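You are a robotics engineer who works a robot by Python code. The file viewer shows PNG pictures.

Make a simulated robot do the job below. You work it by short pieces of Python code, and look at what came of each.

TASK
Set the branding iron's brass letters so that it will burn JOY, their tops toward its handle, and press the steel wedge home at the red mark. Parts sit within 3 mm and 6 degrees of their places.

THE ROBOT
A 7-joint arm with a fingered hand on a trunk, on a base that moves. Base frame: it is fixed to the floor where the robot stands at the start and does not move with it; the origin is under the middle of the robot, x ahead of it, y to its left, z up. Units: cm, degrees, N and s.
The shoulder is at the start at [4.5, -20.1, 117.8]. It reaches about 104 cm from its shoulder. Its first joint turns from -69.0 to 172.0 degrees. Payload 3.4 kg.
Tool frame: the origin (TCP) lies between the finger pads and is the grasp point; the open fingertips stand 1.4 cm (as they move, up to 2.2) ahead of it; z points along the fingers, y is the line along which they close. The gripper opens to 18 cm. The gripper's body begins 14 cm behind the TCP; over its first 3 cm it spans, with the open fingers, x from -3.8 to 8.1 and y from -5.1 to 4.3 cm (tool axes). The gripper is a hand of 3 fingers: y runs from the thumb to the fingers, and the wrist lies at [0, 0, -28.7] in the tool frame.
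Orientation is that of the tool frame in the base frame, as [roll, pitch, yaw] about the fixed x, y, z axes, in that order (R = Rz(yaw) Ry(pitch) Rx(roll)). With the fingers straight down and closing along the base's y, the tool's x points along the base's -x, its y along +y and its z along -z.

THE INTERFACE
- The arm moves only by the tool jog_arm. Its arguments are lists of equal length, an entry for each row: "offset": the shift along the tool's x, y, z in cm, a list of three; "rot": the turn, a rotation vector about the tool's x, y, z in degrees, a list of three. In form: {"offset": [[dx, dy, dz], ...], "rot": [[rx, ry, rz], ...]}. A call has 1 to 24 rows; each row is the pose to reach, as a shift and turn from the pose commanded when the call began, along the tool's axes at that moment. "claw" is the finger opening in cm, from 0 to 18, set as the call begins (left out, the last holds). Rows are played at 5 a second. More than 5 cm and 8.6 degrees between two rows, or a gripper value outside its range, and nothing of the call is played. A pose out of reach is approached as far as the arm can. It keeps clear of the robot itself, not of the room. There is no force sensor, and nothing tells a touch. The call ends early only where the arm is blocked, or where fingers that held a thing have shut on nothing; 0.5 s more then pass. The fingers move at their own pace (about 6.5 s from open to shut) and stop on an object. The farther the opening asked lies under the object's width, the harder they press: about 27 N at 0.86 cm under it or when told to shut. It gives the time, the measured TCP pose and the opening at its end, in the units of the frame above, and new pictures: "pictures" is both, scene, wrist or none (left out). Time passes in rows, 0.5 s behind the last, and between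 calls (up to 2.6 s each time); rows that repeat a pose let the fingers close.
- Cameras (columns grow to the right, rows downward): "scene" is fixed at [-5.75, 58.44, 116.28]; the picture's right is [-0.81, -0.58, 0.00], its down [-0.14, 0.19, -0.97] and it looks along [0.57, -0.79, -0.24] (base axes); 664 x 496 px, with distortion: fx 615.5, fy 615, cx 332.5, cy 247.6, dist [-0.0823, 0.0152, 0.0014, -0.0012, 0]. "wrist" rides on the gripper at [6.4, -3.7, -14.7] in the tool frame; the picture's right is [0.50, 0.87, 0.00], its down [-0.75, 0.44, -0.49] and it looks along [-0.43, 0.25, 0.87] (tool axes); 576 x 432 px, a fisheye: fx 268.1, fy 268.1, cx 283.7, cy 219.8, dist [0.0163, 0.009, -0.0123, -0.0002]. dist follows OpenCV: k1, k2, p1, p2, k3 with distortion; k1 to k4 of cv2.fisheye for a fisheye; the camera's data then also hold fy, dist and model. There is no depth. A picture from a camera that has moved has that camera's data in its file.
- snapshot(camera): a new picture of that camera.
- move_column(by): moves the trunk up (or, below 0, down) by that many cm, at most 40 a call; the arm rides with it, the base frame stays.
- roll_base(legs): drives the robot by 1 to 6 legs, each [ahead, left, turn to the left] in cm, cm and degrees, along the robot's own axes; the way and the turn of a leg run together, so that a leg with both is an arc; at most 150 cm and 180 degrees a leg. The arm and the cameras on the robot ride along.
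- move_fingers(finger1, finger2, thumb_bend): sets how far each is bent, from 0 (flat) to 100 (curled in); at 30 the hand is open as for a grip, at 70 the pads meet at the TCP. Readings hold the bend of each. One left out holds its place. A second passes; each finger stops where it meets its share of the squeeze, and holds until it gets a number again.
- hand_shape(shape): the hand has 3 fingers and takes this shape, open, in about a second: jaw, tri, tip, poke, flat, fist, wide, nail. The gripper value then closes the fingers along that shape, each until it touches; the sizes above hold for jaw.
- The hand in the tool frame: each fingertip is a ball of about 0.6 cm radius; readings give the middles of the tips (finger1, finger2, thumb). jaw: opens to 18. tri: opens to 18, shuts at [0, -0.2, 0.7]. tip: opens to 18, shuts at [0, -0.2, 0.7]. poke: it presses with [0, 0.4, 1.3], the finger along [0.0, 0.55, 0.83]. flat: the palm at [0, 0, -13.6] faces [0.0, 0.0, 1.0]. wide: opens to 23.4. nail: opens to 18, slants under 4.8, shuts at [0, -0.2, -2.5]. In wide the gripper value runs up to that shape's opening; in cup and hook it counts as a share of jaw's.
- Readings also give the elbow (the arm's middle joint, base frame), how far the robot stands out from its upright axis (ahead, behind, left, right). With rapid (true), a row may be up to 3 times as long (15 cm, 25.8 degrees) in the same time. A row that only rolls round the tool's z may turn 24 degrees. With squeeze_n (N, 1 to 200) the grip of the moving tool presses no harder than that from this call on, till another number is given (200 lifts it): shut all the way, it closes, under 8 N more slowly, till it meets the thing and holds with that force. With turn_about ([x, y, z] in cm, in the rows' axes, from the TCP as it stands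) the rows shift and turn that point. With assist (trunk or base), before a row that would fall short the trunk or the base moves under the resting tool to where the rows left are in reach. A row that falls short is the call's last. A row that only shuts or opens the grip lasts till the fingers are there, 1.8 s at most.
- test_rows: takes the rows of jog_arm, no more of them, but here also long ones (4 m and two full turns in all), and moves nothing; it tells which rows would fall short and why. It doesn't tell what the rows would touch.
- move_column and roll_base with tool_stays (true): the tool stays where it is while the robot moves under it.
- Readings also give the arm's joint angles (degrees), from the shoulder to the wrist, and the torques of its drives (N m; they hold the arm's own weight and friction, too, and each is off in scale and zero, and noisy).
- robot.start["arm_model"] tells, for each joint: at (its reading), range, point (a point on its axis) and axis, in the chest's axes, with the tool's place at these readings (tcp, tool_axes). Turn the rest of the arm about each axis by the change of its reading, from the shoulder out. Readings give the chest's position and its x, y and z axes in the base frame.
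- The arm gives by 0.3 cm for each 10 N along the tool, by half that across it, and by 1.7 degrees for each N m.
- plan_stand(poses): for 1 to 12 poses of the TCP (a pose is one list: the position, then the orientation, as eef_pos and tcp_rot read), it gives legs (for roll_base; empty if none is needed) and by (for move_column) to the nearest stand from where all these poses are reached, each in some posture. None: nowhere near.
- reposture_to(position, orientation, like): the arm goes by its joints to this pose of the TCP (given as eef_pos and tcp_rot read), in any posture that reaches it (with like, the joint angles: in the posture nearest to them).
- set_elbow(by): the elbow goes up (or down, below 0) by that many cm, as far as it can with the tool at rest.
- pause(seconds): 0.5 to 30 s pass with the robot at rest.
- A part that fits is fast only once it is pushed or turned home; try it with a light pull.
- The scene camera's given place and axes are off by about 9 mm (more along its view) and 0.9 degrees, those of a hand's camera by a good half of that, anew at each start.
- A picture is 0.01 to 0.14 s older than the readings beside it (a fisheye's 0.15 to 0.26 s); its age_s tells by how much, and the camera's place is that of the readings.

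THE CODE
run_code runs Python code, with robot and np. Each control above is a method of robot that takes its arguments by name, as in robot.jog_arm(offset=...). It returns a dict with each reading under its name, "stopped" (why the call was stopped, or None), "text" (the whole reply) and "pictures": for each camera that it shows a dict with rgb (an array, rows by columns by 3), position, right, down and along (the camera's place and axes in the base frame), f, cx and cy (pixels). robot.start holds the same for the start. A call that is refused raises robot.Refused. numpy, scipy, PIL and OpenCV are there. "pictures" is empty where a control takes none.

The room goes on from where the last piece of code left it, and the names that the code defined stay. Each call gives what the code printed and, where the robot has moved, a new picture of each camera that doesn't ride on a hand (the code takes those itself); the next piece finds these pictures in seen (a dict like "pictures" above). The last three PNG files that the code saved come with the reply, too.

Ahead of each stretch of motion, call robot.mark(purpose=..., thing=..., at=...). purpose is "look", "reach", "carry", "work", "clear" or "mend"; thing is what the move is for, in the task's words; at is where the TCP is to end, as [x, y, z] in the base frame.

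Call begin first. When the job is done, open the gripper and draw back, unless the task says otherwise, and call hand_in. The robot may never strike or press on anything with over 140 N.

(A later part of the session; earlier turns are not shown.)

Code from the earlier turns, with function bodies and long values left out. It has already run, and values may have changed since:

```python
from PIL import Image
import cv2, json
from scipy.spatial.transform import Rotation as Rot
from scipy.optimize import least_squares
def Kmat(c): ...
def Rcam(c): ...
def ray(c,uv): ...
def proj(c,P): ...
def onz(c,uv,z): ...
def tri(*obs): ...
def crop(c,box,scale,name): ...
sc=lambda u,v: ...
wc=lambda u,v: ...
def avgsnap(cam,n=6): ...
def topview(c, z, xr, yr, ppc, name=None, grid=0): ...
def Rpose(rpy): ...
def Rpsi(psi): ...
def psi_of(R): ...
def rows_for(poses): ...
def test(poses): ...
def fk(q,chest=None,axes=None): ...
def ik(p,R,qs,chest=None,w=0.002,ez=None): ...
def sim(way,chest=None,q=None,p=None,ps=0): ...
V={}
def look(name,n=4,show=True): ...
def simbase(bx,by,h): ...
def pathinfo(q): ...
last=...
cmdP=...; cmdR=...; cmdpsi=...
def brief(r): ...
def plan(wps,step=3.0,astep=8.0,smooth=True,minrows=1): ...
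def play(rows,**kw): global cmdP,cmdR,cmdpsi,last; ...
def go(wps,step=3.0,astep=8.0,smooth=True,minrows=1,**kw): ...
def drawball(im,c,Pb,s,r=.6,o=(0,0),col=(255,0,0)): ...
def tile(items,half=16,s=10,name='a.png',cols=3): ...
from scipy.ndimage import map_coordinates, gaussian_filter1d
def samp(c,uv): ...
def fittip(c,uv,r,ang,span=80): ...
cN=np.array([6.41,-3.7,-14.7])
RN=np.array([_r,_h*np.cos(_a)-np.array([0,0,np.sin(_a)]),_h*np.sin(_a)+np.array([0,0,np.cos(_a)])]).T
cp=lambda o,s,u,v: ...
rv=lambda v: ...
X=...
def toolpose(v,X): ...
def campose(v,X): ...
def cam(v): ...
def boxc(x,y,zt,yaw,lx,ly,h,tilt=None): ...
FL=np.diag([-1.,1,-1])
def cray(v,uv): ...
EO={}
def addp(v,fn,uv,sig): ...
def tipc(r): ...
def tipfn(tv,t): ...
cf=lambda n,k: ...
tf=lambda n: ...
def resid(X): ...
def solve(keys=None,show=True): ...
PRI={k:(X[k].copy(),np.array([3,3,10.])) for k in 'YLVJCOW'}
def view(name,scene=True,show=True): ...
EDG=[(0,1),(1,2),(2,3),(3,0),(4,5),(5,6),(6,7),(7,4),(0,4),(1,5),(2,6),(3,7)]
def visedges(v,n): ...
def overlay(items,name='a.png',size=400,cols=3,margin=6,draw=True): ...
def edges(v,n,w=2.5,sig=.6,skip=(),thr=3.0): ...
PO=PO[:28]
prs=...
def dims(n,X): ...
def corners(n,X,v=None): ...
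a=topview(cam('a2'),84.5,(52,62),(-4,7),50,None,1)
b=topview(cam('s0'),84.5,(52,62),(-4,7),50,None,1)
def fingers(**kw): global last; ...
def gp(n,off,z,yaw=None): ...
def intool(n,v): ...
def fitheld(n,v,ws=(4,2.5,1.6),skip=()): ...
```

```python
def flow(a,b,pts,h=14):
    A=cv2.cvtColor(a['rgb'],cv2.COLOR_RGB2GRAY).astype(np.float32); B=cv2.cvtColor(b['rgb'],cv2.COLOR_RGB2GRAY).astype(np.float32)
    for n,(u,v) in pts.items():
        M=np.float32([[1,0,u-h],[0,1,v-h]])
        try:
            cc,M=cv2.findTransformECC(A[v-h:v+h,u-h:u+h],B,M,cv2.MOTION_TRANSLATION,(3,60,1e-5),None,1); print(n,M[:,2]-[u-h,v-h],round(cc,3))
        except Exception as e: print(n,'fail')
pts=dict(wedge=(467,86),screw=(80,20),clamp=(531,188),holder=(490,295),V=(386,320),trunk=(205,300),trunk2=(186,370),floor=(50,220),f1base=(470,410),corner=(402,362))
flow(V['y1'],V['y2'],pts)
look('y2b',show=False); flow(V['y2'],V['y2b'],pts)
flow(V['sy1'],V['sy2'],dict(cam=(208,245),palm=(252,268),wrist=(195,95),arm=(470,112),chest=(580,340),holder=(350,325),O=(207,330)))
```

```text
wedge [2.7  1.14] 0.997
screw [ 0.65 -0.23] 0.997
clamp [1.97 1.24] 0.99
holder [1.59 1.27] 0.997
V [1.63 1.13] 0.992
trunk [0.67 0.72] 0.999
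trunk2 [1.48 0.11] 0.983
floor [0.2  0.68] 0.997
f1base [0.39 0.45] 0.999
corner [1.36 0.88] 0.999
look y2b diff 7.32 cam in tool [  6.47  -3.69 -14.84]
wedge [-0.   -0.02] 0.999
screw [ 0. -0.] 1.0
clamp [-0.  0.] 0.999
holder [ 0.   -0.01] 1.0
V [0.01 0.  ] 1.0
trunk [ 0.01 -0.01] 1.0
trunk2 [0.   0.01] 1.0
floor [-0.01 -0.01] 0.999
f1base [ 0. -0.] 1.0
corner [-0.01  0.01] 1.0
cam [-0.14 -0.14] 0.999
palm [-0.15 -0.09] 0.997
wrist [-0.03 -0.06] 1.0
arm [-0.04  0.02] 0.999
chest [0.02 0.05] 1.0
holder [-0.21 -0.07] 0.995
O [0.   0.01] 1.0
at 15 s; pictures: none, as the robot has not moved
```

```python
_plan=plan
def plan(wps,step=3.0,astep=8.0,smooth=True,minrows=1):
    r=_plan(wps,step,astep,smooth,minrows); prev=r[-2] if len(r)>1 else np.r_[cmdP,cmdpsi]
    return np.vstack([r[:-1],r[-1]-.03*(r[-1]-prev),r[-1]])
X['Y_h2']=np.array([-.1,-.85,-.25,-90,0,0.]); X['v_y2']=np.zeros(6); fitheld('Y_h2','y2')
robot.mark(purpose='carry',thing='brass letter Y',at=[37.2,2.3,89.1])
go([([33.0,12.6,91.5],186),([37.2,2.0,92.8],92),([37.2,2.0,90.7],90)],step=2.2)
view('y3')
X['Y_h3']=X['Y_h2'].copy(); fitheld('Y_h3','y3')
overlay([('y3',['Y_h3','H','Hi']),('sy3',['Y_h3','H','Hi'])],size=800,cols=2,margin=8)
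```

```text
rms 0.51 860
Y_h2 [ -0.11  -0.83  -0.21 -90.18  -0.39   0.17] +- [0.03 0.03 0.08 0.92 1.06 0.6 ]
{'stopped': None, 't': 18.3, 'eef_pos': [37.17, 1.89, 90.69], 'tcp_rot': [-179.9, 0.0, -90.1], 'grip_width': 1.6, 'bend': [68.0, 68.0, 62.0], 'fingertips': [[0.8, 0.57, 0.71], [-0.72, 0.63, 0.88], [0.01, -2.34, 0.7]], 'joint angles': [89.8, 24.1, -81.9, 115.6, -91.8, 97.5, 91.1], 'joint torques': [20.62, 1.02, 9.11, 1.62, 0.98, -0.03, 0.06]}
 err [-0.03 -0.11 -0.01] rot err [-0.  -0.1 -0.1]
look y3 diff 1.94 cam in tool [  6.25  -3.66 -14.84]
noise 1.1067550239783763
rms 0.52 907
Y_h3 [ -0.06  -0.88  -0.2  -89.14  -2.17   5.45] +- [0.04 0.03 0.08 1.05 1.02 0.78]
at 18 s; pictures: scene, w.png, a.png
```

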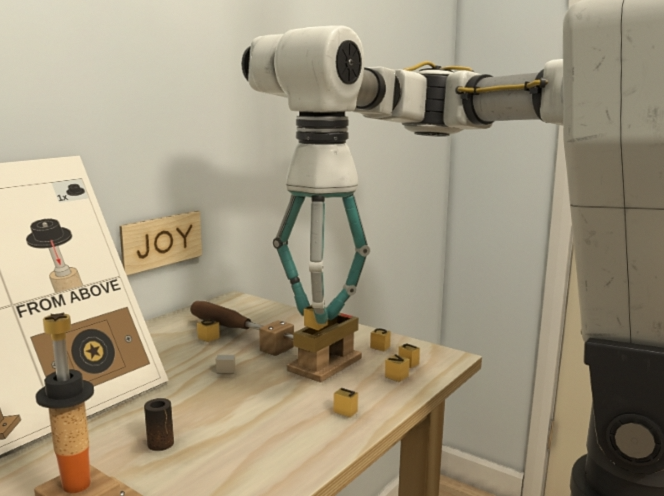

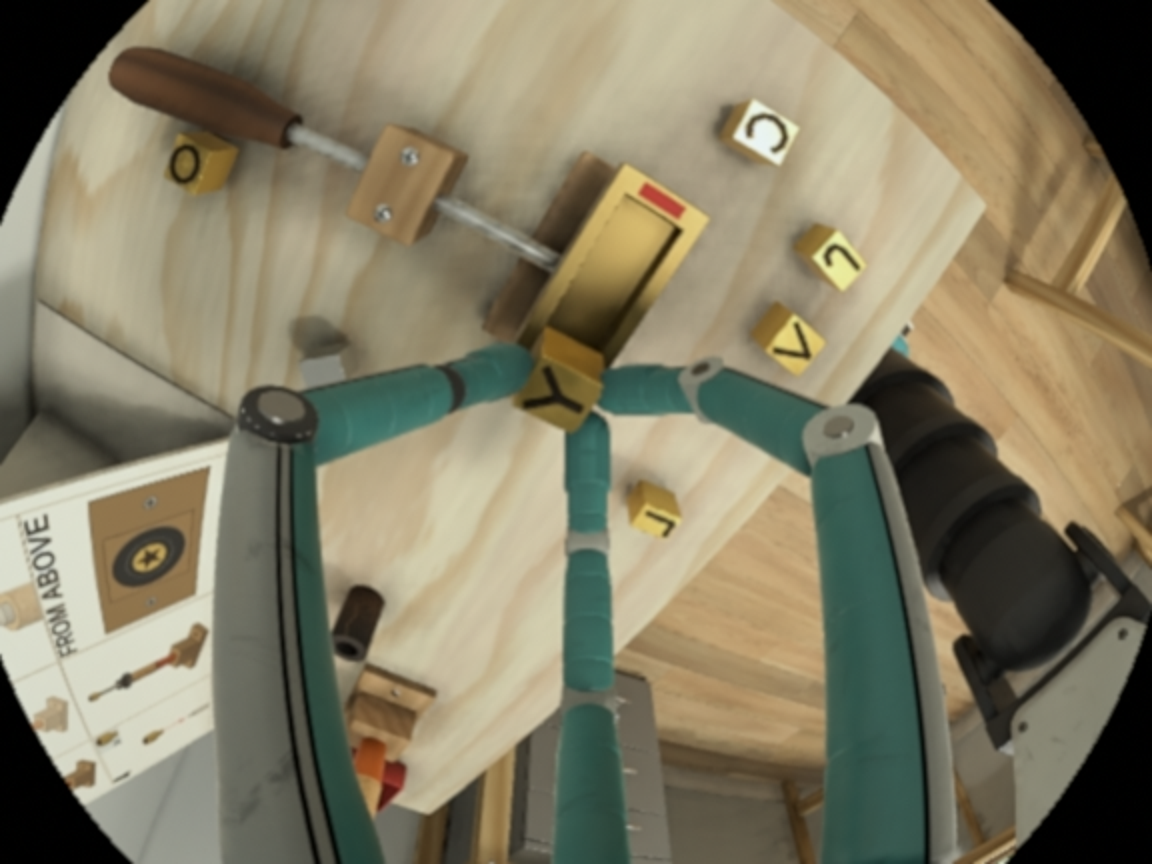

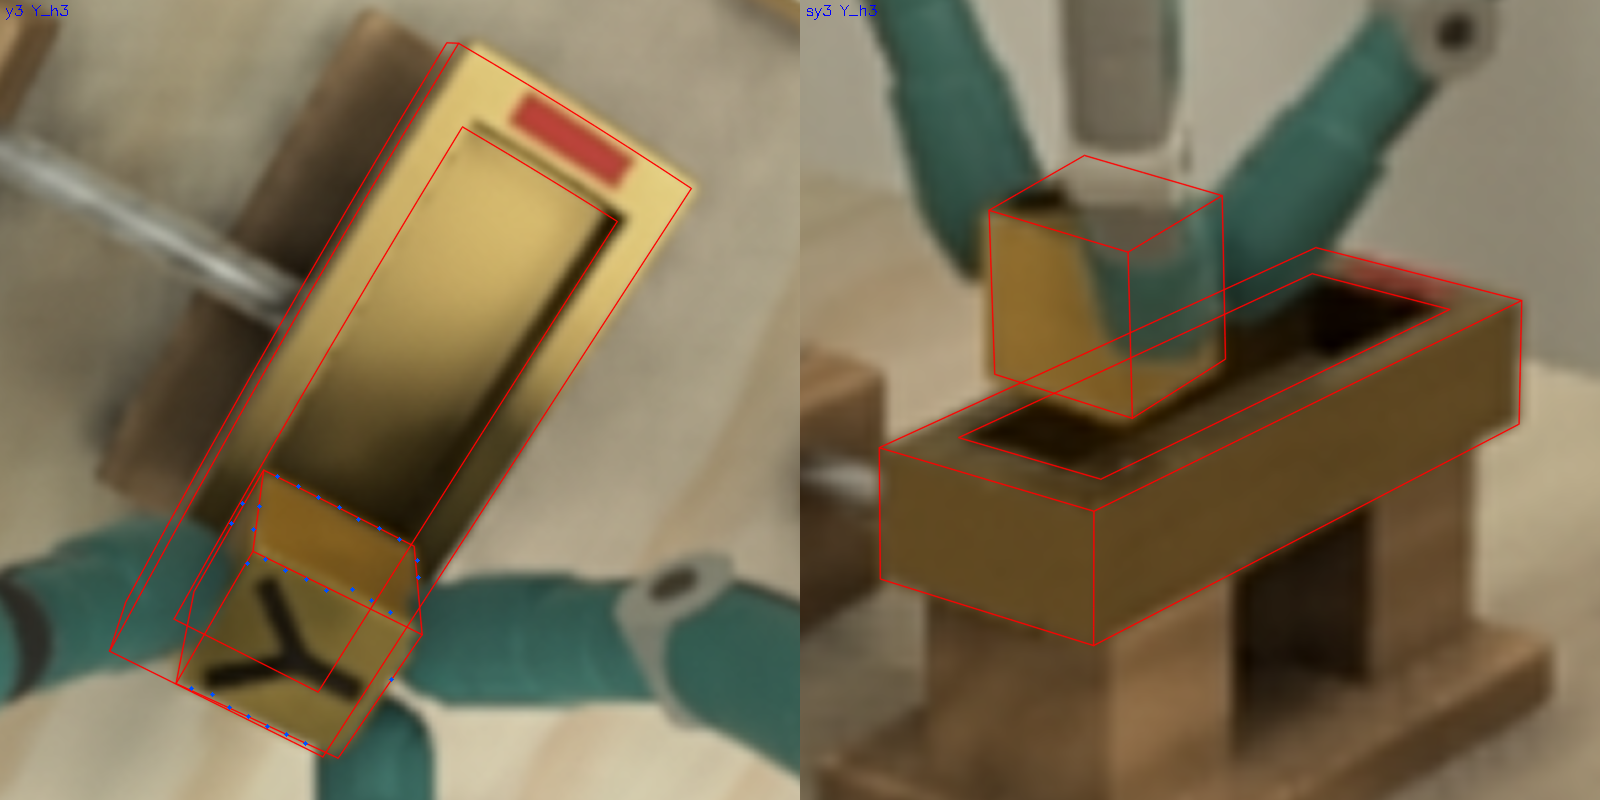

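```python
LOOSE={'a1':1.5,'a2':2.,'a3':3.5,'y1':2.5}
def resid(X,act=None):
    out=[X['wc']/[.5,.5,.5,.5,.5,.5],X['sc']/[.9,.9,.9,.9,.9,.9]]; CP={}
    for k in X:
        if k.startswith('v_'):
            v=k[2:]; c=V[v]
            if 'd2' not in c:
                R2=Rcam(c)@RN.T; c['d2']=np.r_[c['position']-R2@cN-c['P'],Rot.from_matrix(R2@c['R'].T).as_rotvec(degrees=True)]
            sg=np.array([.08,.08,.08,.12,.12,.12])*LOOSE.get(v,1); out+=[X[k]/sg,(X[k]-c['d2'])/sg]
    for k,(m,s_) in PRI.items(): out.append((X[k]-m)/s_)
    def gc(v):
        if v not in CP: CP[v]=campose(v,X)
        return CP[v]
    for v,fn,d,sig in PO:
        p,R=gc(v); q=(fn(X)-p)@R; q/=np.linalg.norm(q); out.append((q-d)*V[v]['f']/sig)
    for (v,n),(ij,D,sig) in EO.items():
        p,R=gc(v); C=(corners(n,X,v)-p)@R; N=np.cross(C[ij[:,0]],C[ij[:,1]]); N/=np.linalg.norm(N,axis=1)[:,None]
        e=(N*D).sum(1)*V[v]['f']; e=np.sign(e)*.5*np.sqrt(np.log1p((e/.5)**2))
        out.append(e/sig)
    return np.concatenate(out)
PRI['Y_h3']=(X['Y_h3'].copy(),np.array([.5,.5,.15,5,4,4]))
for it,w in enumerate((3,2,1.6)):
    for n in ('H','Hi','C','J','V','L','O','Y_h3'): edges('y3',n,w,skip=[(0,1)] if n[0]=='H' else ())
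    for n in ('W','V'): edges('y2',n,w)
    edges('sy3','Y_h3',w,skip=[(0,1),(1,2),(2,3),(3,0)])
    solve(['v_y3','v_y2','Y_h3'] if it==0 else None,show=(it==2))
def report(n,v):
    C=corners(n,X,v); H=X['H']
    print('slot x',H[0]-H[6]/2,H[0]+H[6]/2,'y',H[1]-H[7]/2,H[1]+H[7]/2,'rim',H[2]); print('bottom',C[4:].round(2).tolist()); print('bottom mid',C[4:].mean(0),'top mid',C[:4].mean(0))
    d=C[0]-C[1]; print('yaw',np.degrees(np.arctan2(d[1],d[0]))-H[3],'tool',toolpose(v,X)[0],'cmd',cmdP)
report('Y_h3','y3')
overlay([('y3',['Y_h3','H','Hi']),('sy3',['Y_h3','H','Hi'])],size=800,cols=2,margin=8)
```

```text
rms 0.47 1121
wc [-0.25 -0.3   0.3   0.06 -0.16  0.1 ] +- [0.06 0.06 0.07 0.12 0.11 0.19]
sc [ 0.61 -0.51 -0.92 -0.18  0.62  0.32] +- [0.26 0.23 0.18 0.11 0.11 0.2 ]
zt [82.13] +- [0.07]
Ld [2.15 2.   2.24] +- [0.01 0.2  0.02]
Wd [2.22 1.36 1.89] +- [0.04 0.02 0.03]
H [38.03 -0.46 87.55 -0.12  3.34  9.15  2.24  7.49  1.11  1.74] +- [0.05 0.05 0.06 0.23 0.02 0.04 0.02 0.04 0.1  0.03]
Y [32.84 13.93 98.65] +- [0.05 0.05 0.64]
L [29.13  8.01  4.53] +- [0.05 0.05 0.95]
V [29.1  -2.9  -3.06] +- [0.05 0.05 0.69]
J [ 29.78  -7.02 170.79] +- [0.06 0.06 1.1 ]
C [35.51 -9.36  5.67] +- [0.06 0.06 0.87]
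O [56.53  2.57 86.07] +- [0.1  0.09 1.16]
W [46.68  8.87 37.39] +- [0.07 0.07 0.71]
v_a1 [ 0.03  0.08 -0.12 -0.14  0.05 -0.12] +- [0.06 0.06 0.06 0.1  0.11 0.09]
v_a2 [-0.14 -0.18 -0.09 -0.04  0.12 -0.52] +- [0.04 0.04 0.05 0.12 0.11 0.08]
v_a3 [ 0.01 -0.07  0.08 -0.04  0.02 -0.62] +- [0.06 0.05 0.06 0.17 0.21 0.1 ]
wY [1.95] +- [0.01]
wL [1.53] +- [0.03]
wV [2.07] +- [0.03]
wJ [1.67] +- [0.02]
wC [1.82] +- [0.02]
wO [2.15] +- [0.05]
v_y1 [ 0.12 -0.09  0.16 -0.01 -0.04  0.03] +- [0.05 0.05 0.05 0.16 0.16 0.09]
v_y2 [ 0.02  0.04  0.05  0.05 -0.06  0.08] +- [0.04 0.05 0.04 0.08 0.08 0.07]
Y_h2 [ -0.11  -0.84  -0.23 -90.01  -0.46   0.11] +- [0.05 0.05 0.08 0.93 1.04 0.63]
v_y3 [-0.01  0.06  0.14 -0.05 -0.04  0.22] +- [0.04 0.04 0.04 0.08 0.07 0.07]
Y_h3 [  0.02  -0.85  -0.4  -89.28  -2.53   6.3 ] +- [0.04 0.04 0.06 1.02 1.03 0.75]
slot x 36.91299013818078 39.14976967451722 y -4.2074228303284675 3.280216086984825 rim 87.54787741569004
bottom [[39.18, 2.72, 88.15], [37.03, 2.68, 88.05], [37.06, 0.74, 88.27], [39.21, 0.78, 88.37]]
bottom mid [38.12  1.73 88.21] top mid [38.02  1.97 90.43]
yaw 1.0993185690909297 tool [37.16  1.95 90.83] cmd [37.2  2.  90.7]
at 18 s; pictures: a.png
```

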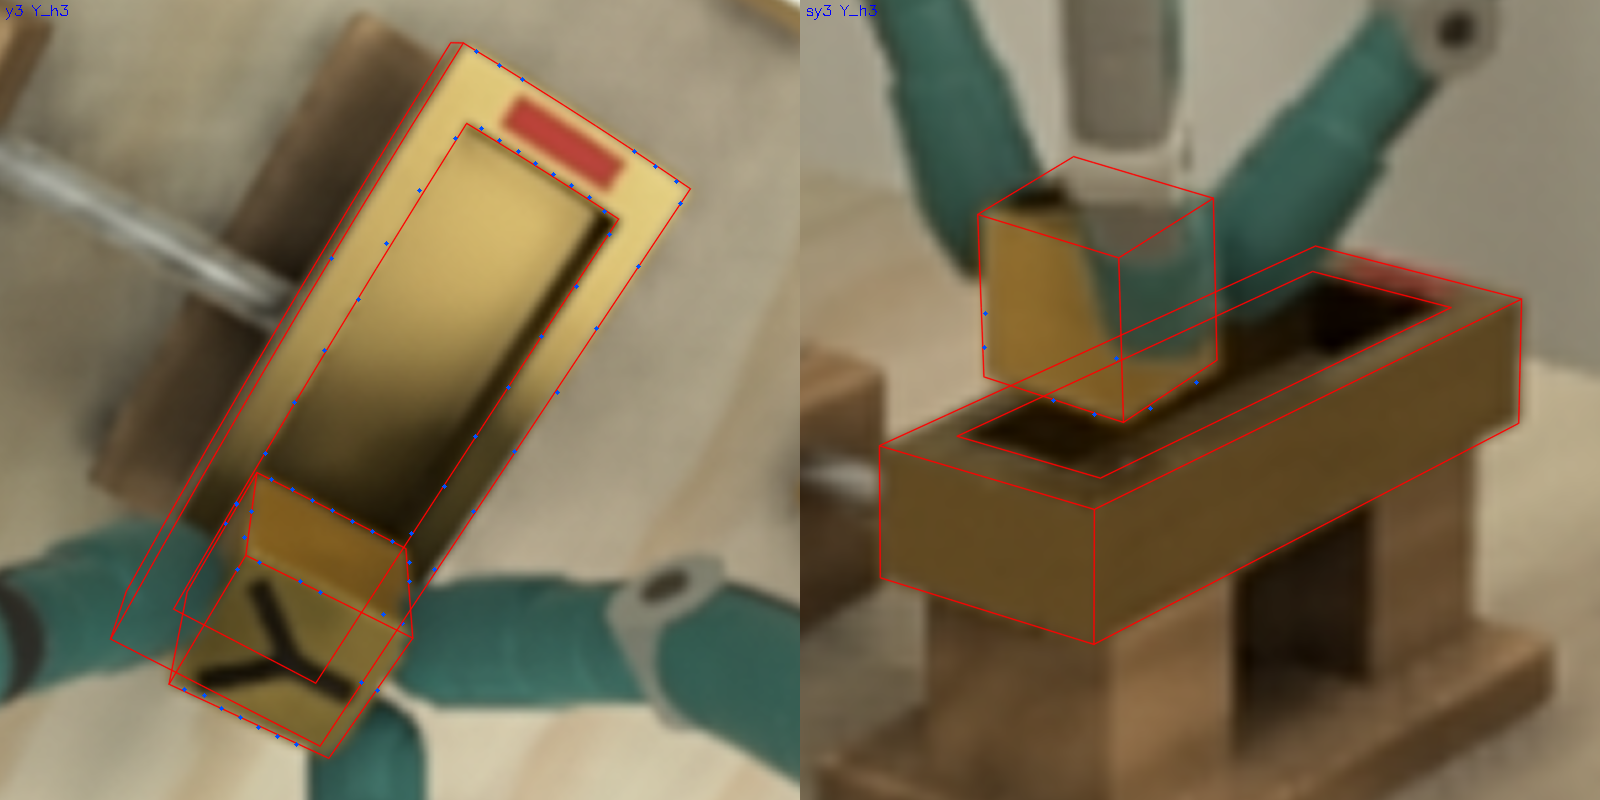

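```python
cmdT=np.zeros(2)
def Rs(x): return rv([x[4],x[5],0])@Rpsi(x[3])
def state(): return np.r_[cmdP,cmdpsi,cmdT]
def plan(wps,step=3.0,astep=8.0,smooth=True,minrows=1):
    pts=np.array([state()]+[np.r_[np.array(w[0],float),w[1],w[2] if len(w)>2 else [0,0]] for w in wps])
    if smooth and len(pts)>2:
        for it in range(3):
            new=[pts[0]]
            for i in range(len(pts)-1):
                if i>0: new.append(.75*pts[i]+.25*pts[i+1])
                if i<len(pts)-2: new.append(.25*pts[i]+.75*pts[i+1])
            new.append(pts[-1]); pts=np.array(new)
    d=np.diff(pts,axis=0); L=np.maximum(np.linalg.norm(d[:,:3],axis=1)/step,np.linalg.norm(d[:,3:],axis=1)/astep); cs=np.r_[0,np.cumsum(L)]
    n=max(minrows,1)
    while True:
        v=np.ones(n)
        if n>=3: v[0]=.6; v[-1]=.45
        if n>=6: v[-2]=.8
        if v.sum()>=cs[-1]: break
        n+=1
    v=np.r_[v,.015]; s_=np.cumsum(v)/v.sum()*cs[-1]
    return np.array([np.interp(s_,cs,pts[:,k]) for k in range(6)]).T
def play(rows,**kw):
    global cmdP,cmdR,cmdpsi,cmdT,last
    for i in range(0,len(rows),24):
        ch_=rows[i:i+24]; o,r=rows_for([(x[:3],Rs(x)) for x in ch_])
        last=robot.jog_arm(offset=o,rot=r,**kw); kw.pop('claw',None)
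        x=ch_[-1].copy(); cmdP=x[:3]; cmdpsi=float(x[3]); cmdT=x[4:]; cmdR=Rs(x)
        if last['stopped']: print(last['text']); break
    brief(last); return last
def toblock(n,v,bottom,gain=1.):
    # commanded pose that stands the held block upright, square to the slot, with the middle of its foot at 'bottom'
    C=corners(n,X,v); ex=C[0]-C[1]; ey=C[0]-C[3]; ez=C[0]-C[4]; B=np.array([e/np.linalg.norm(e) for e in (ex,ey,ez)]).T
    D=rv(gain*Rot.from_matrix(rv([0,0,X['H'][3]])@B.T).as_rotvec(degrees=True)); m=C[4:].mean(0)
    P_,R_=toolpose(v,X); Pn=np.array(bottom)+D@(P_-m)+(V[v]['cmdP']-P_); Rn=D@V[v]['cmdR']
    a=least_squares(lambda a:(Rs(np.r_[0,0,0,a])-Rn).ravel(),state()[3:]).x
    return (Pn,a[0],a[1:])
def rel(d): return (cmdP+np.array(d,float),cmdpsi,cmdT.copy())
def remeasure(v,n,n0,others,zs=.04):
    X[n]=X[n0].copy(); PRI[n]=(X[n0].copy(),np.array([.3,.3,zs,3,3,3]))
    for it,w in enumerate((3,2,1.6)):
        for m in others: edges(v,m,w,skip=[(0,1)] if m[0]=='H' else ())
        edges(v,n,w); edges('s'+v,n,w,skip=EDG[:4])
        solve(['v_'+v,n],show=(it==2))
    report(n,v); overlay([(v,[n,'H','Hi']),('s'+v,[n,'H','Hi'])],size=800,cols=2,margin=8)
t=toblock('Y_h3','y3',[38.04,2.0,87.72],.85); print(t)
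go([t],step=.5,astep=2.5)
view('y4',show=False); remeasure('y4','Y_h4','Y_h3',['H','Hi','C','J','V'])
```

```text
(array([37.22,  2.04, 90.25]), np.float64(89.1884530216735), array([5.42, 2.2 ]))
{'stopped': None, 't': 19.5, 'eef_pos': [37.12, 2.08, 90.2], 'tcp_rot': [177.7, 5.5, -90.7], 'grip_width': 1.6, 'bend': [68.0, 68.0, 62.0], 'fingertips': [[0.8, 0.57, 0.71], [-0.72, 0.63, 0.88], [0.01, -2.34, 0.7]], 'joint angles': [86.9, 28.4, -79.9, 116.6, -91.2, 93.4, 88.2], 'joint torques': [20.27, 1.09, 8.97, 1.7, 0.99, -0.11, -0.02]}
 err [-0.1   0.04 -0.05] rot err [0.11 0.02 0.22]
look y4 diff 6.37 cam in tool [  6.35  -3.66 -14.78]
noise 1.1074955908689417
rms 0.49 1277
v_y4 [-0.01 -0.01  0.08 -0.05 -0.07 -0.22] +- [0.01 0.01 0.03 0.08 0.07 0.07]
Y_h4 [ -0.08  -0.86  -0.34 -88.6   -2.13   3.7 ] +- [0.02 0.03 0.03 0.87 1.07 0.6 ]
slot x 36.91299013818078 39.14976967451722 y -4.2074228303284675 3.280216086984825 rim 87.54787741569004
bottom [[39.01, 3.07, 87.69], [36.86, 3.05, 87.69], [36.88, 1.1, 87.63], [39.03, 1.12, 87.63]]
bottom mid [37.95  2.08 87.66] top mid [37.95  2.01 89.9 ]
yaw 0.6935838714035629 tool [37.11  2.07 90.28] cmd [37.22  2.04 90.25]
at 19 s; pictures: scene, a.png
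```

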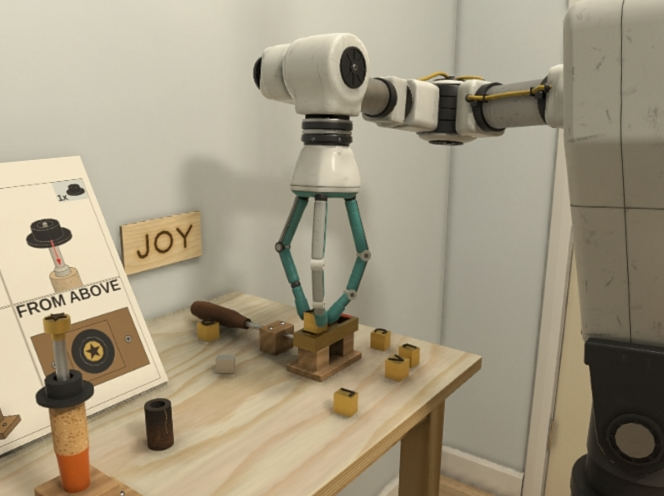

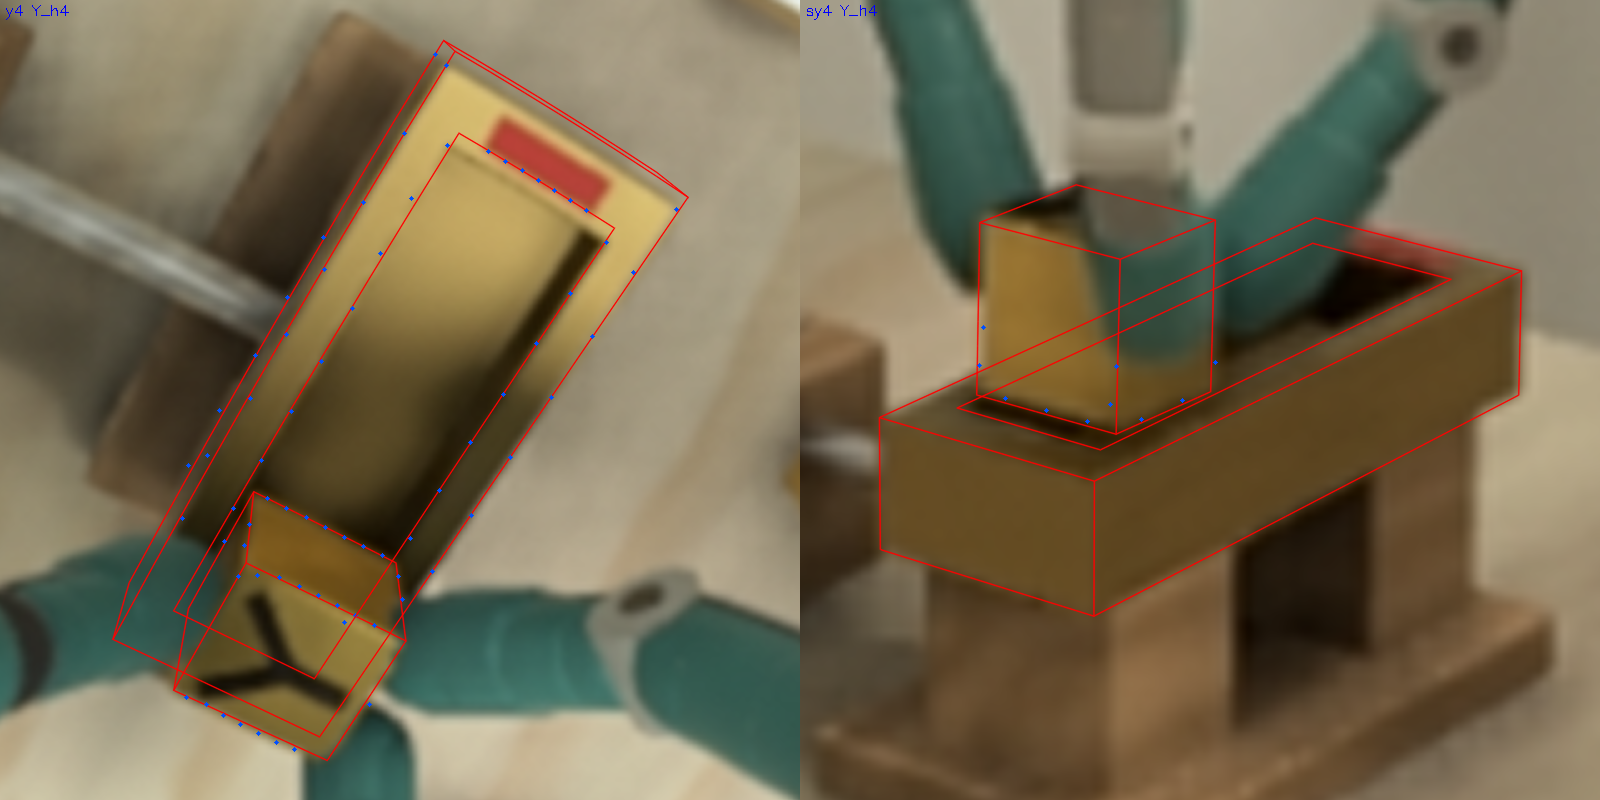

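```python
old=V['y4']; look('y4',show=False); flow(old,V['y4'],dict(red=(330,100),clamp=(200,95),blk=(280,195)))
def drop(v):
    for k in [k for k in EO if k[0]==v]: EO.pop(k)
drop('y4'); drop('sy4')
X['v_y4']=np.array([0,-.15,.05,0,0,0.])
for w in (4,2.5):
    for m in ('H','C','J','V','O','L'): edges('y4',m,w,skip=[(0,1)] if m[0]=='H' else ())
    solve(['v_y4'])
remeasure('y4','Y_h4','Y_h3',['H','Hi','C','J','V','O','L'])
print(V['y4']['d2'])
overlay([('y4',n) for n in 'CJVOLW'],name='b.png',size=300)
flow(V['y3'],V['y4'],dict(top=(277,199)),h=9); flow(V['y2'],V['y3'],dict(top=(277,199)),h=9)
tile([(V[k],(280,190)) for k in ('y2','y3','y4')],half=34,s=8,name='c.png')
```

```text
look y4 diff 6.73 cam in tool [  6.35  -3.66 -14.78]
red [ 0.01 -0.  ] 1.0
clamp [ 0.01 -0.02] 0.999
blk [-0.  0.] 1.0
rms 0.56 1261
v_y4 [ 0.   -0.24  0.06 -0.18 -0.08 -0.33] +- [0.01 0.02 0.02 0.08 0.06 0.05]
rms 0.51 1254
v_y4 [-0.01 -0.25  0.04 -0.23 -0.1  -0.36] +- [0.01 0.01 0.02 0.08 0.06 0.04]
rms 0.52 1337
v_y4 [-0.   -0.23  0.06 -0.28 -0.09 -0.35] +- [0.01 0.01 0.02 0.08 0.06 0.04]
Y_h4 [ -0.06  -0.87  -0.37 -89.19  -2.72   3.76] +- [0.02 0.02 0.03 0.95 1.08 0.61]
slot x 36.91299013818078 39.14976967451722 y -4.2074228303284675 3.280216086984825 rim 87.54787741569004
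bottom [[39.07, 2.84, 87.65], [36.92, 2.84, 87.63], [36.91, 0.89, 87.58], [39.06, 0.89, 87.6]]
bottom mid [37.99  1.86 87.62] top mid [37.97  1.81 89.85]
yaw -0.0642229600208687 tool [37.12  1.85 90.26] cmd [37.22  2.04 90.25]
[ 0.02  0.05  0.07 -0.07 -0.12 -0.15]
top [-0.19  0.07] 0.981
top [-1.26 -0.38] 0.952
at 19 s; pictures: a.png, b.png, c.png
```

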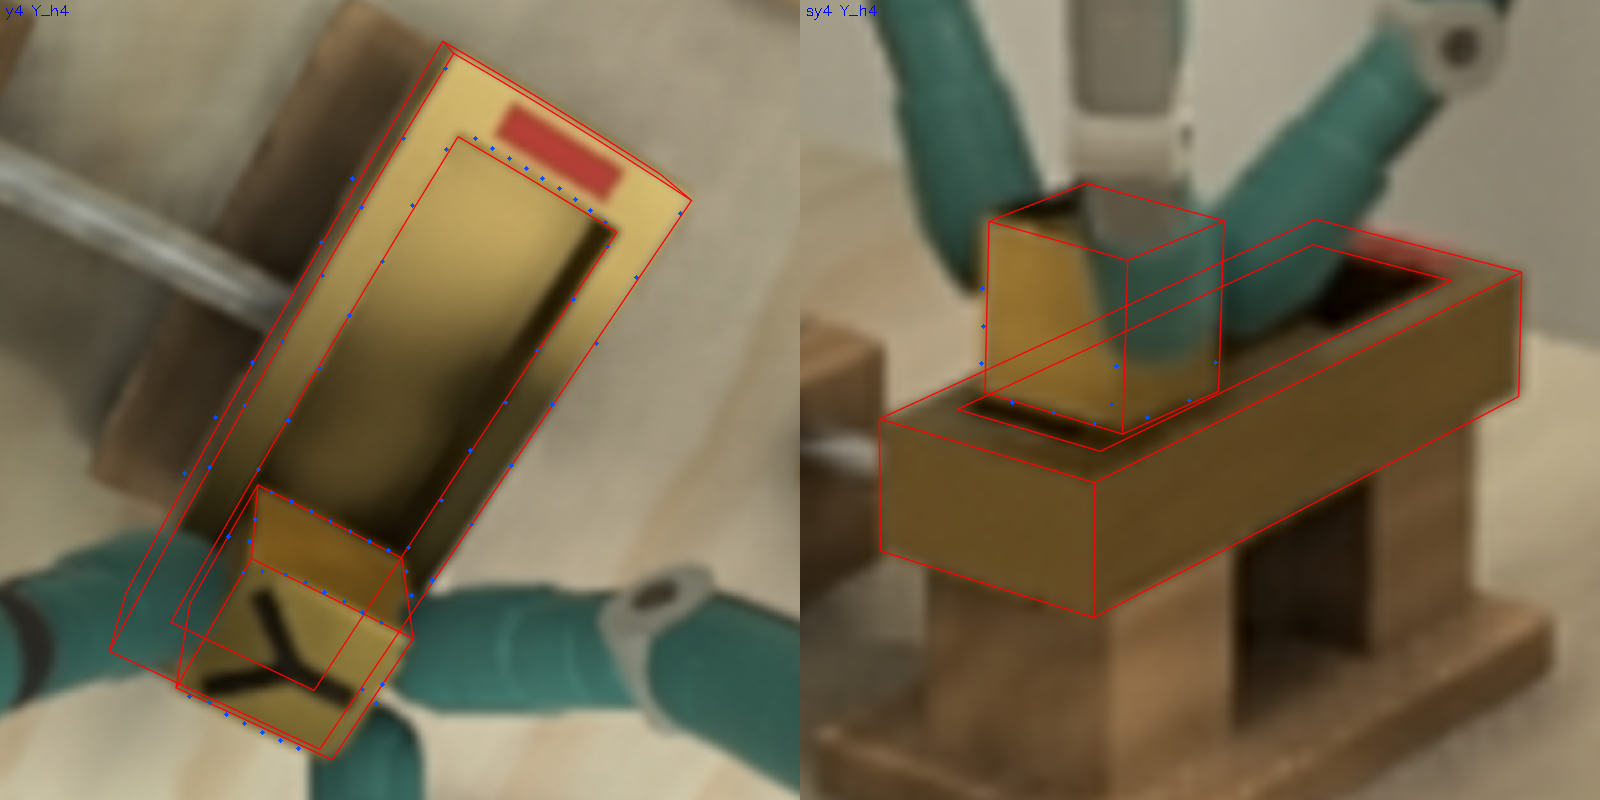

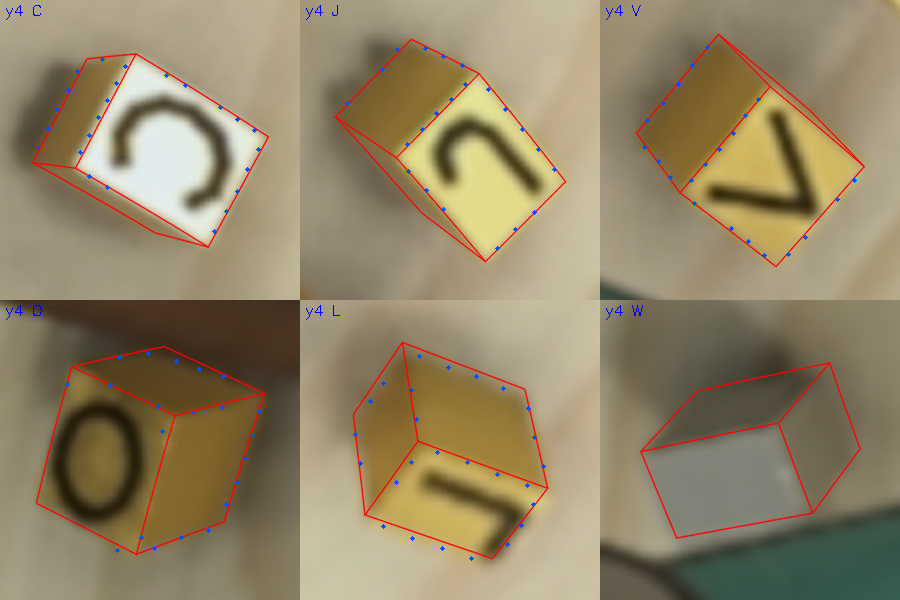

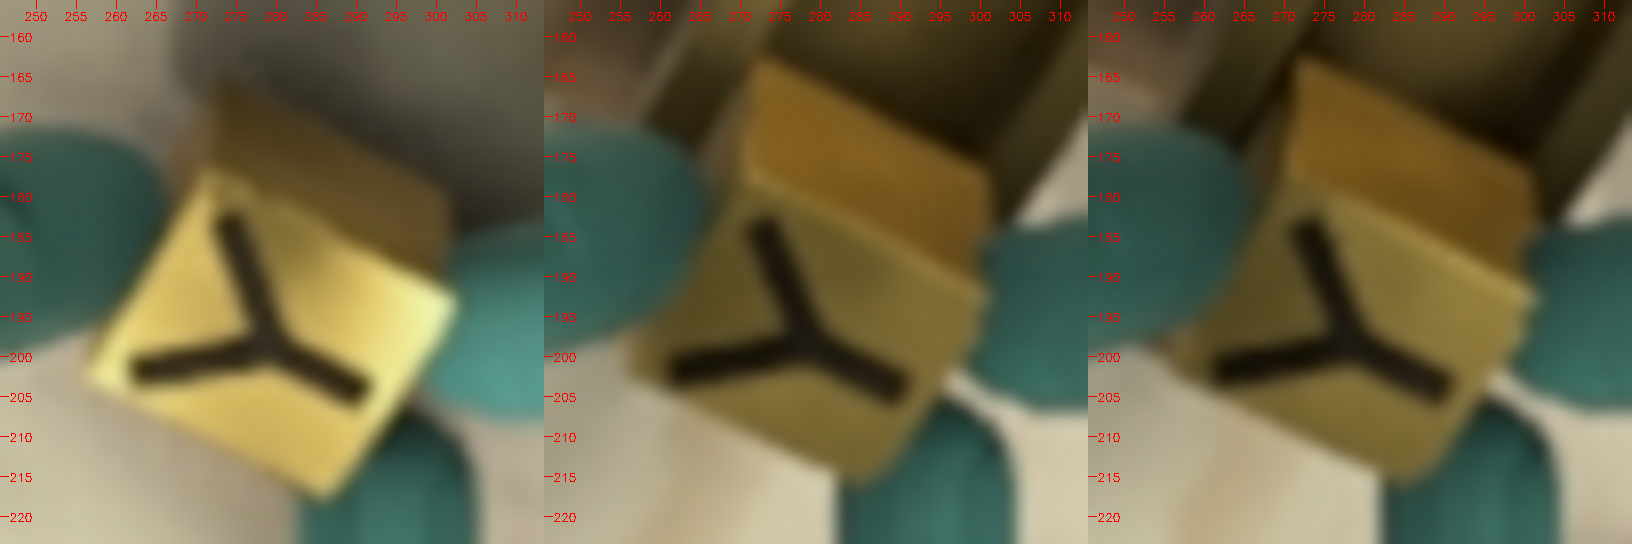

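```python
LOOSE['y4']=2
go([rel([.05,.03,-.1]),rel([.05,.12,-.6])],step=.25)
view('y5',show=False); X['v_y5']=X['v_y4'].copy(); LOOSE['y5']=2
def remeasure(v,n,n0,others,zs=.06,v0=None):
    LOOSE[v]=2; drop(v); drop('s'+v)
    if v0: X['v_'+v]=X['v_'+v0].copy()
    X[n]=X[n0].copy(); PRI[n]=(X[n0].copy(),np.array([.3,.3,zs,3,3,3]))
    for w in (4.5,3):
        for m in others:
            if m[0]!='H': edges(v,m,w)
        solve(['v_'+v],show=False)
    for it,w in enumerate((2.5,2,1.6)):
        for m in others: edges(v,m,w,skip=[(0,1)] if m[0]=='H' else ())
        edges(v,n,w); edges('s'+v,n,w,skip=EDG[:4])
        solve(['v_'+v,n],show=(it==2))
    report(n,v); overlay([(v,[n,'H','Hi']),('s'+v,[n,'H','Hi'])],size=800,cols=2,margin=8)
remeasure('y5','Y_h5','Y_h4',['H','Hi','C','J','V','O','L'],v0='y4')
flow(V['y4'],V['y5'],dict(top=(277,199)),h=9)
tile([(V[k],(280,190)) for k in ('y4','y5')],half=40,s=8,name='c.png',cols=2)
```

```text
{'stopped': None, 't': 20.8, 'eef_pos': [37.34, 2.2, 89.64], 'tcp_rot': [177.7, 5.5, -90.7], 'grip_width': 1.6, 'bend': [68.0, 69.0, 62.0], 'fingertips': [[0.8, 0.57, 0.71], [-0.72, 0.63, 0.88], [-0.01, -2.38, 0.77]], 'joint angles': [86.4, 28.2, -80.4, 116.4, -91.9, 93.0, 88.0], 'joint torques': [19.97, 1.38, 8.9, 1.56, 0.96, -0.09, -0.03]}
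 err [ 0.07  0.04 -0.01] rot err [0.11 0.02 0.22]
look y5 diff 1.79 cam in tool [  6.37  -3.54 -14.79]
noise 1.1050509560478754
rms 0.49 1546
v_y5 [-0.23 -0.02 -0.03 -0.08  0.01 -0.17] +- [0.01 0.01 0.02 0.1  0.06 0.04]
Y_h5 [ -0.09  -0.92  -0.31 -88.59  -1.71   3.4 ] +- [0.02 0.03 0.04 0.96 1.07 0.59]
slot x 36.91299013818078 39.14976967451722 y -4.2074228303284675 3.280216086984825 rim 87.54787741569004
bottom [[39.07, 3.18, 87.05], [36.91, 3.16, 87.07], [36.94, 1.21, 87.0], [39.09, 1.23, 86.98]]
bottom mid [38.    2.19 87.03] top mid [38.02  2.11 89.26]
yaw 0.7708518492636982 tool [37.11  2.18 89.61] cmd [37.27  2.16 89.65]
top [-0.45 -0.23] 0.997
at 21 s; pictures: scene, a.png, c.png
```

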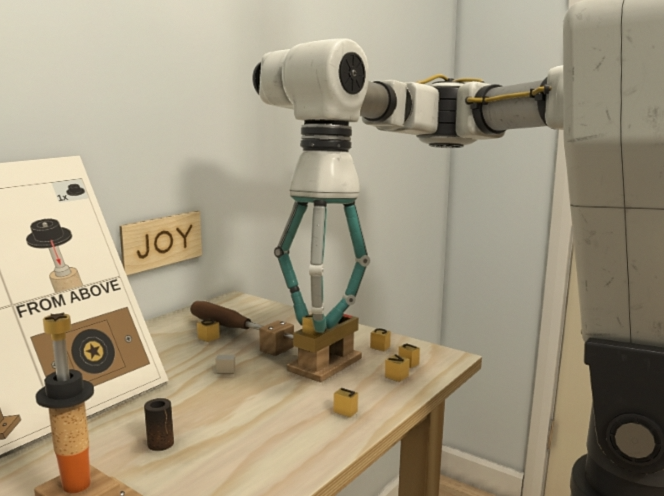

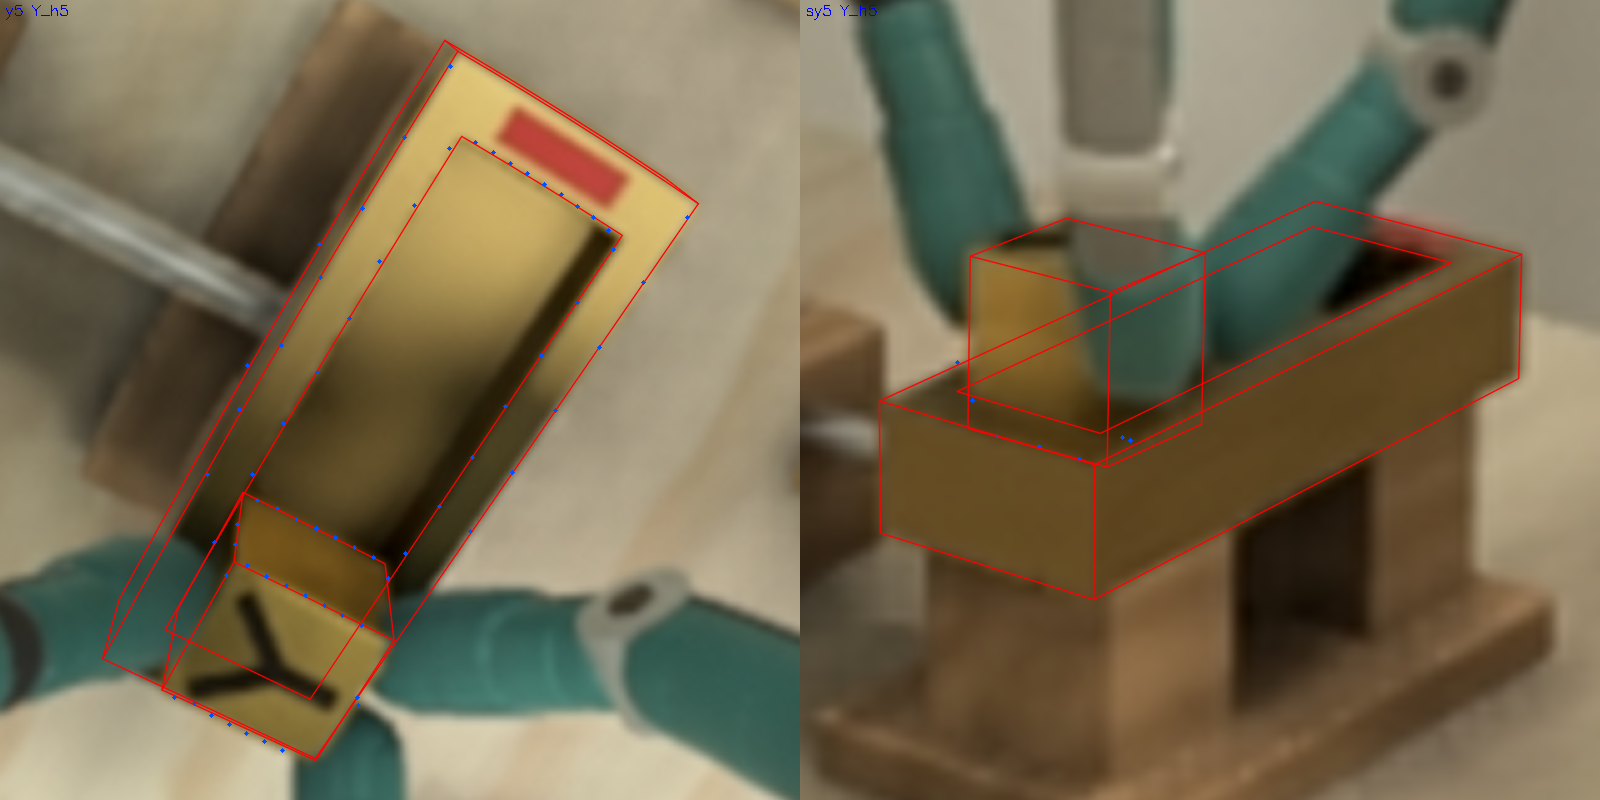

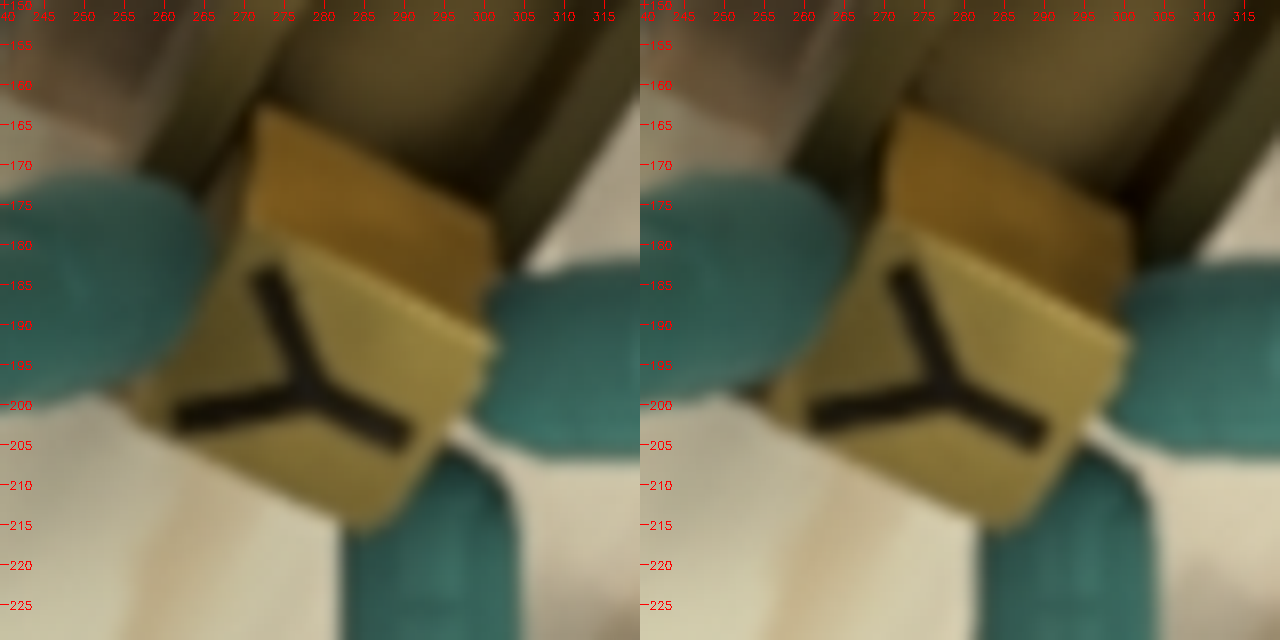

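```python
# silhouette of the handle in several views -> circle (yc, zc, r) at several x
def handle_edges(v,x):
    c=cam(v); p=c['position']; a=np.array([x,-.46,84.8]); n=np.cross(a-p,[1,0,0.]); n/=np.linalg.norm(n)
    t=np.arange(-2.5,2.5,.02); Q=a+np.outer(t,n); I=samp(c,proj(c,Q)); g=gaussian_filter1d(I[:,1],3,order=1)
    m=len(t)//2; i0=g[:m-25].argmin(); i1=m+25+g[m+25:].argmax()
    return [(p[1:],Q[i][1:]) for i in (i0,i1)]
for x in (54.,55.,56.,57.,58.,59.,60.):
    L=sum([handle_edges(v,x) for v in ('y3','y5','s0')],[])
    def f(a):
        o=[]
        for p,q in L:
            d=(q-p)/np.linalg.norm(q-p); w=a[:2]-p; o.append(abs(d[0]*w[1]-d[1]*w[0])-a[2])
        return np.r_[o,(a[0]+.5)*.5]
    r=least_squares(f,[-.46,84.8,1.3],loss='cauchy',f_scale=.1); print(x,r.x,r.fun)
crop(V['y5'],(40,10,170,110),8,'a.png')
```

```text
54.0 [-0.45 84.49  1.19] [ 0.13  0.02 -0.    0.66 -0.04 -0.05  0.02]
55.0 [-0.5  84.49  1.3 ] [ 0.02  0.02  0.6   0.64 -0.03 -0.04 -0.  ]
56.0 [-0.55 84.44  1.31] [ 1.03 -0.    1.05  0.27 -0.03 -0.03 -0.02]
57.0 [-0.59 84.64  1.25] [ 0.    0.06  0.04  0.01 -0.06 -0.14 -0.04]
58.0 [-0.53 84.34  1.35] [-0.07  0.01  0.   -0.06  0.05  0.05 -0.02]
59.0 [-0.56 84.43  1.33] [-0.05  0.03  0.02 -0.04  0.64  0.02 -0.03]
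60.0 [-0.56 84.45  1.35] [-0.05  0.03  0.02 -0.04  0.66  0.02 -0.03]
at 21 s; pictures: a.png
```

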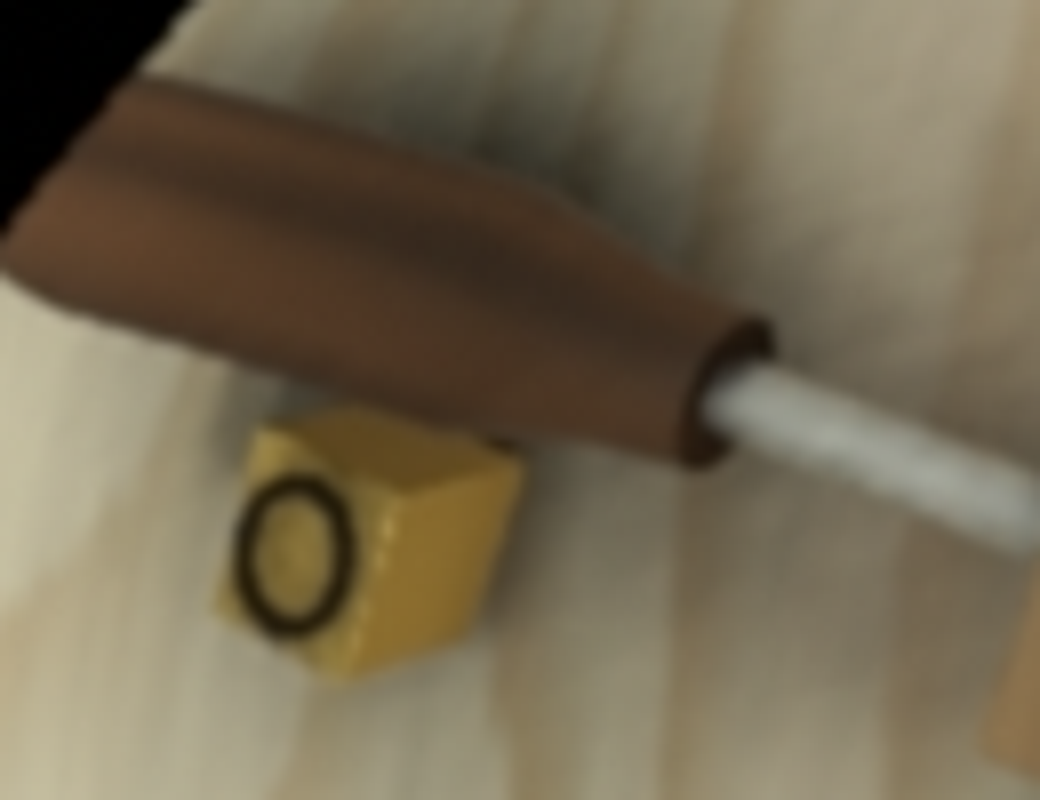

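```python
go([rel([0,.11,-.52])],step=.25)
view('y6',show=False)
robot.mark(purpose='clear',thing='brass letter Y',at=[37.5,2.3,93])
fingers(finger1=61,finger2=48,thumb_bend=60)
view('y7',show=False)
tile([(V[k],(280,190)) for k in ('y6','y7')]+[(V[k],(322,325)) for k in ('sy6','sy7')],half=40,s=8,name='c.png',cols=2)
```

```text
{'stopped': None, 't': 21.9, 'eef_pos': [37.34, 2.33, 89.12], 'tcp_rot': [177.7, 5.5, -90.7], 'grip_width': 1.6, 'bend': [68.0, 69.0, 62.0], 'fingertips': [[0.8, 0.57, 0.71], [-0.72, 0.63, 0.88], [-0.01, -2.38, 0.77]], 'joint angles': [86.0, 28.0, -80.7, 116.1, -92.4, 92.8, 87.9], 'joint torques': [20.42, 0.5, 8.94, 1.71, 0.72, -0.21, 0.06]}
 err [ 0.07  0.06 -0.01] rot err [0.11 0.02 0.22]
look y6 diff 0.92 cam in tool [  6.37  -3.68 -14.9 ]
noise 1.1085884127383943
{'stopped': None, 't': 23.3, 'eef_pos': [37.22, 2.28, 89.09], 'tcp_rot': [177.7, 5.6, -90.7], 'grip_width': 3.28, 'bend': [61.0, 55.0, 60.0], 'fingertips': [[2.27, 1.33, 0.74], [-3.4, 1.9, 0.93], [0.01, -2.92, 0.69]], 'joint angles': [86.0, 28.1, -80.7, 116.1, -92.5, 92.7, 87.9], 'joint torques': [19.98, 1.23, 8.48, 1.62, 0.86, -0.06, 0.04]}
 err [-0.05  0.01 -0.04] rot err [0.21 0.01 0.22]
look y7 diff 5.05 cam in tool [  6.33  -3.74 -14.89]
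noise 1.1058661140069426
at 23 s; pictures: scene, c.png
```

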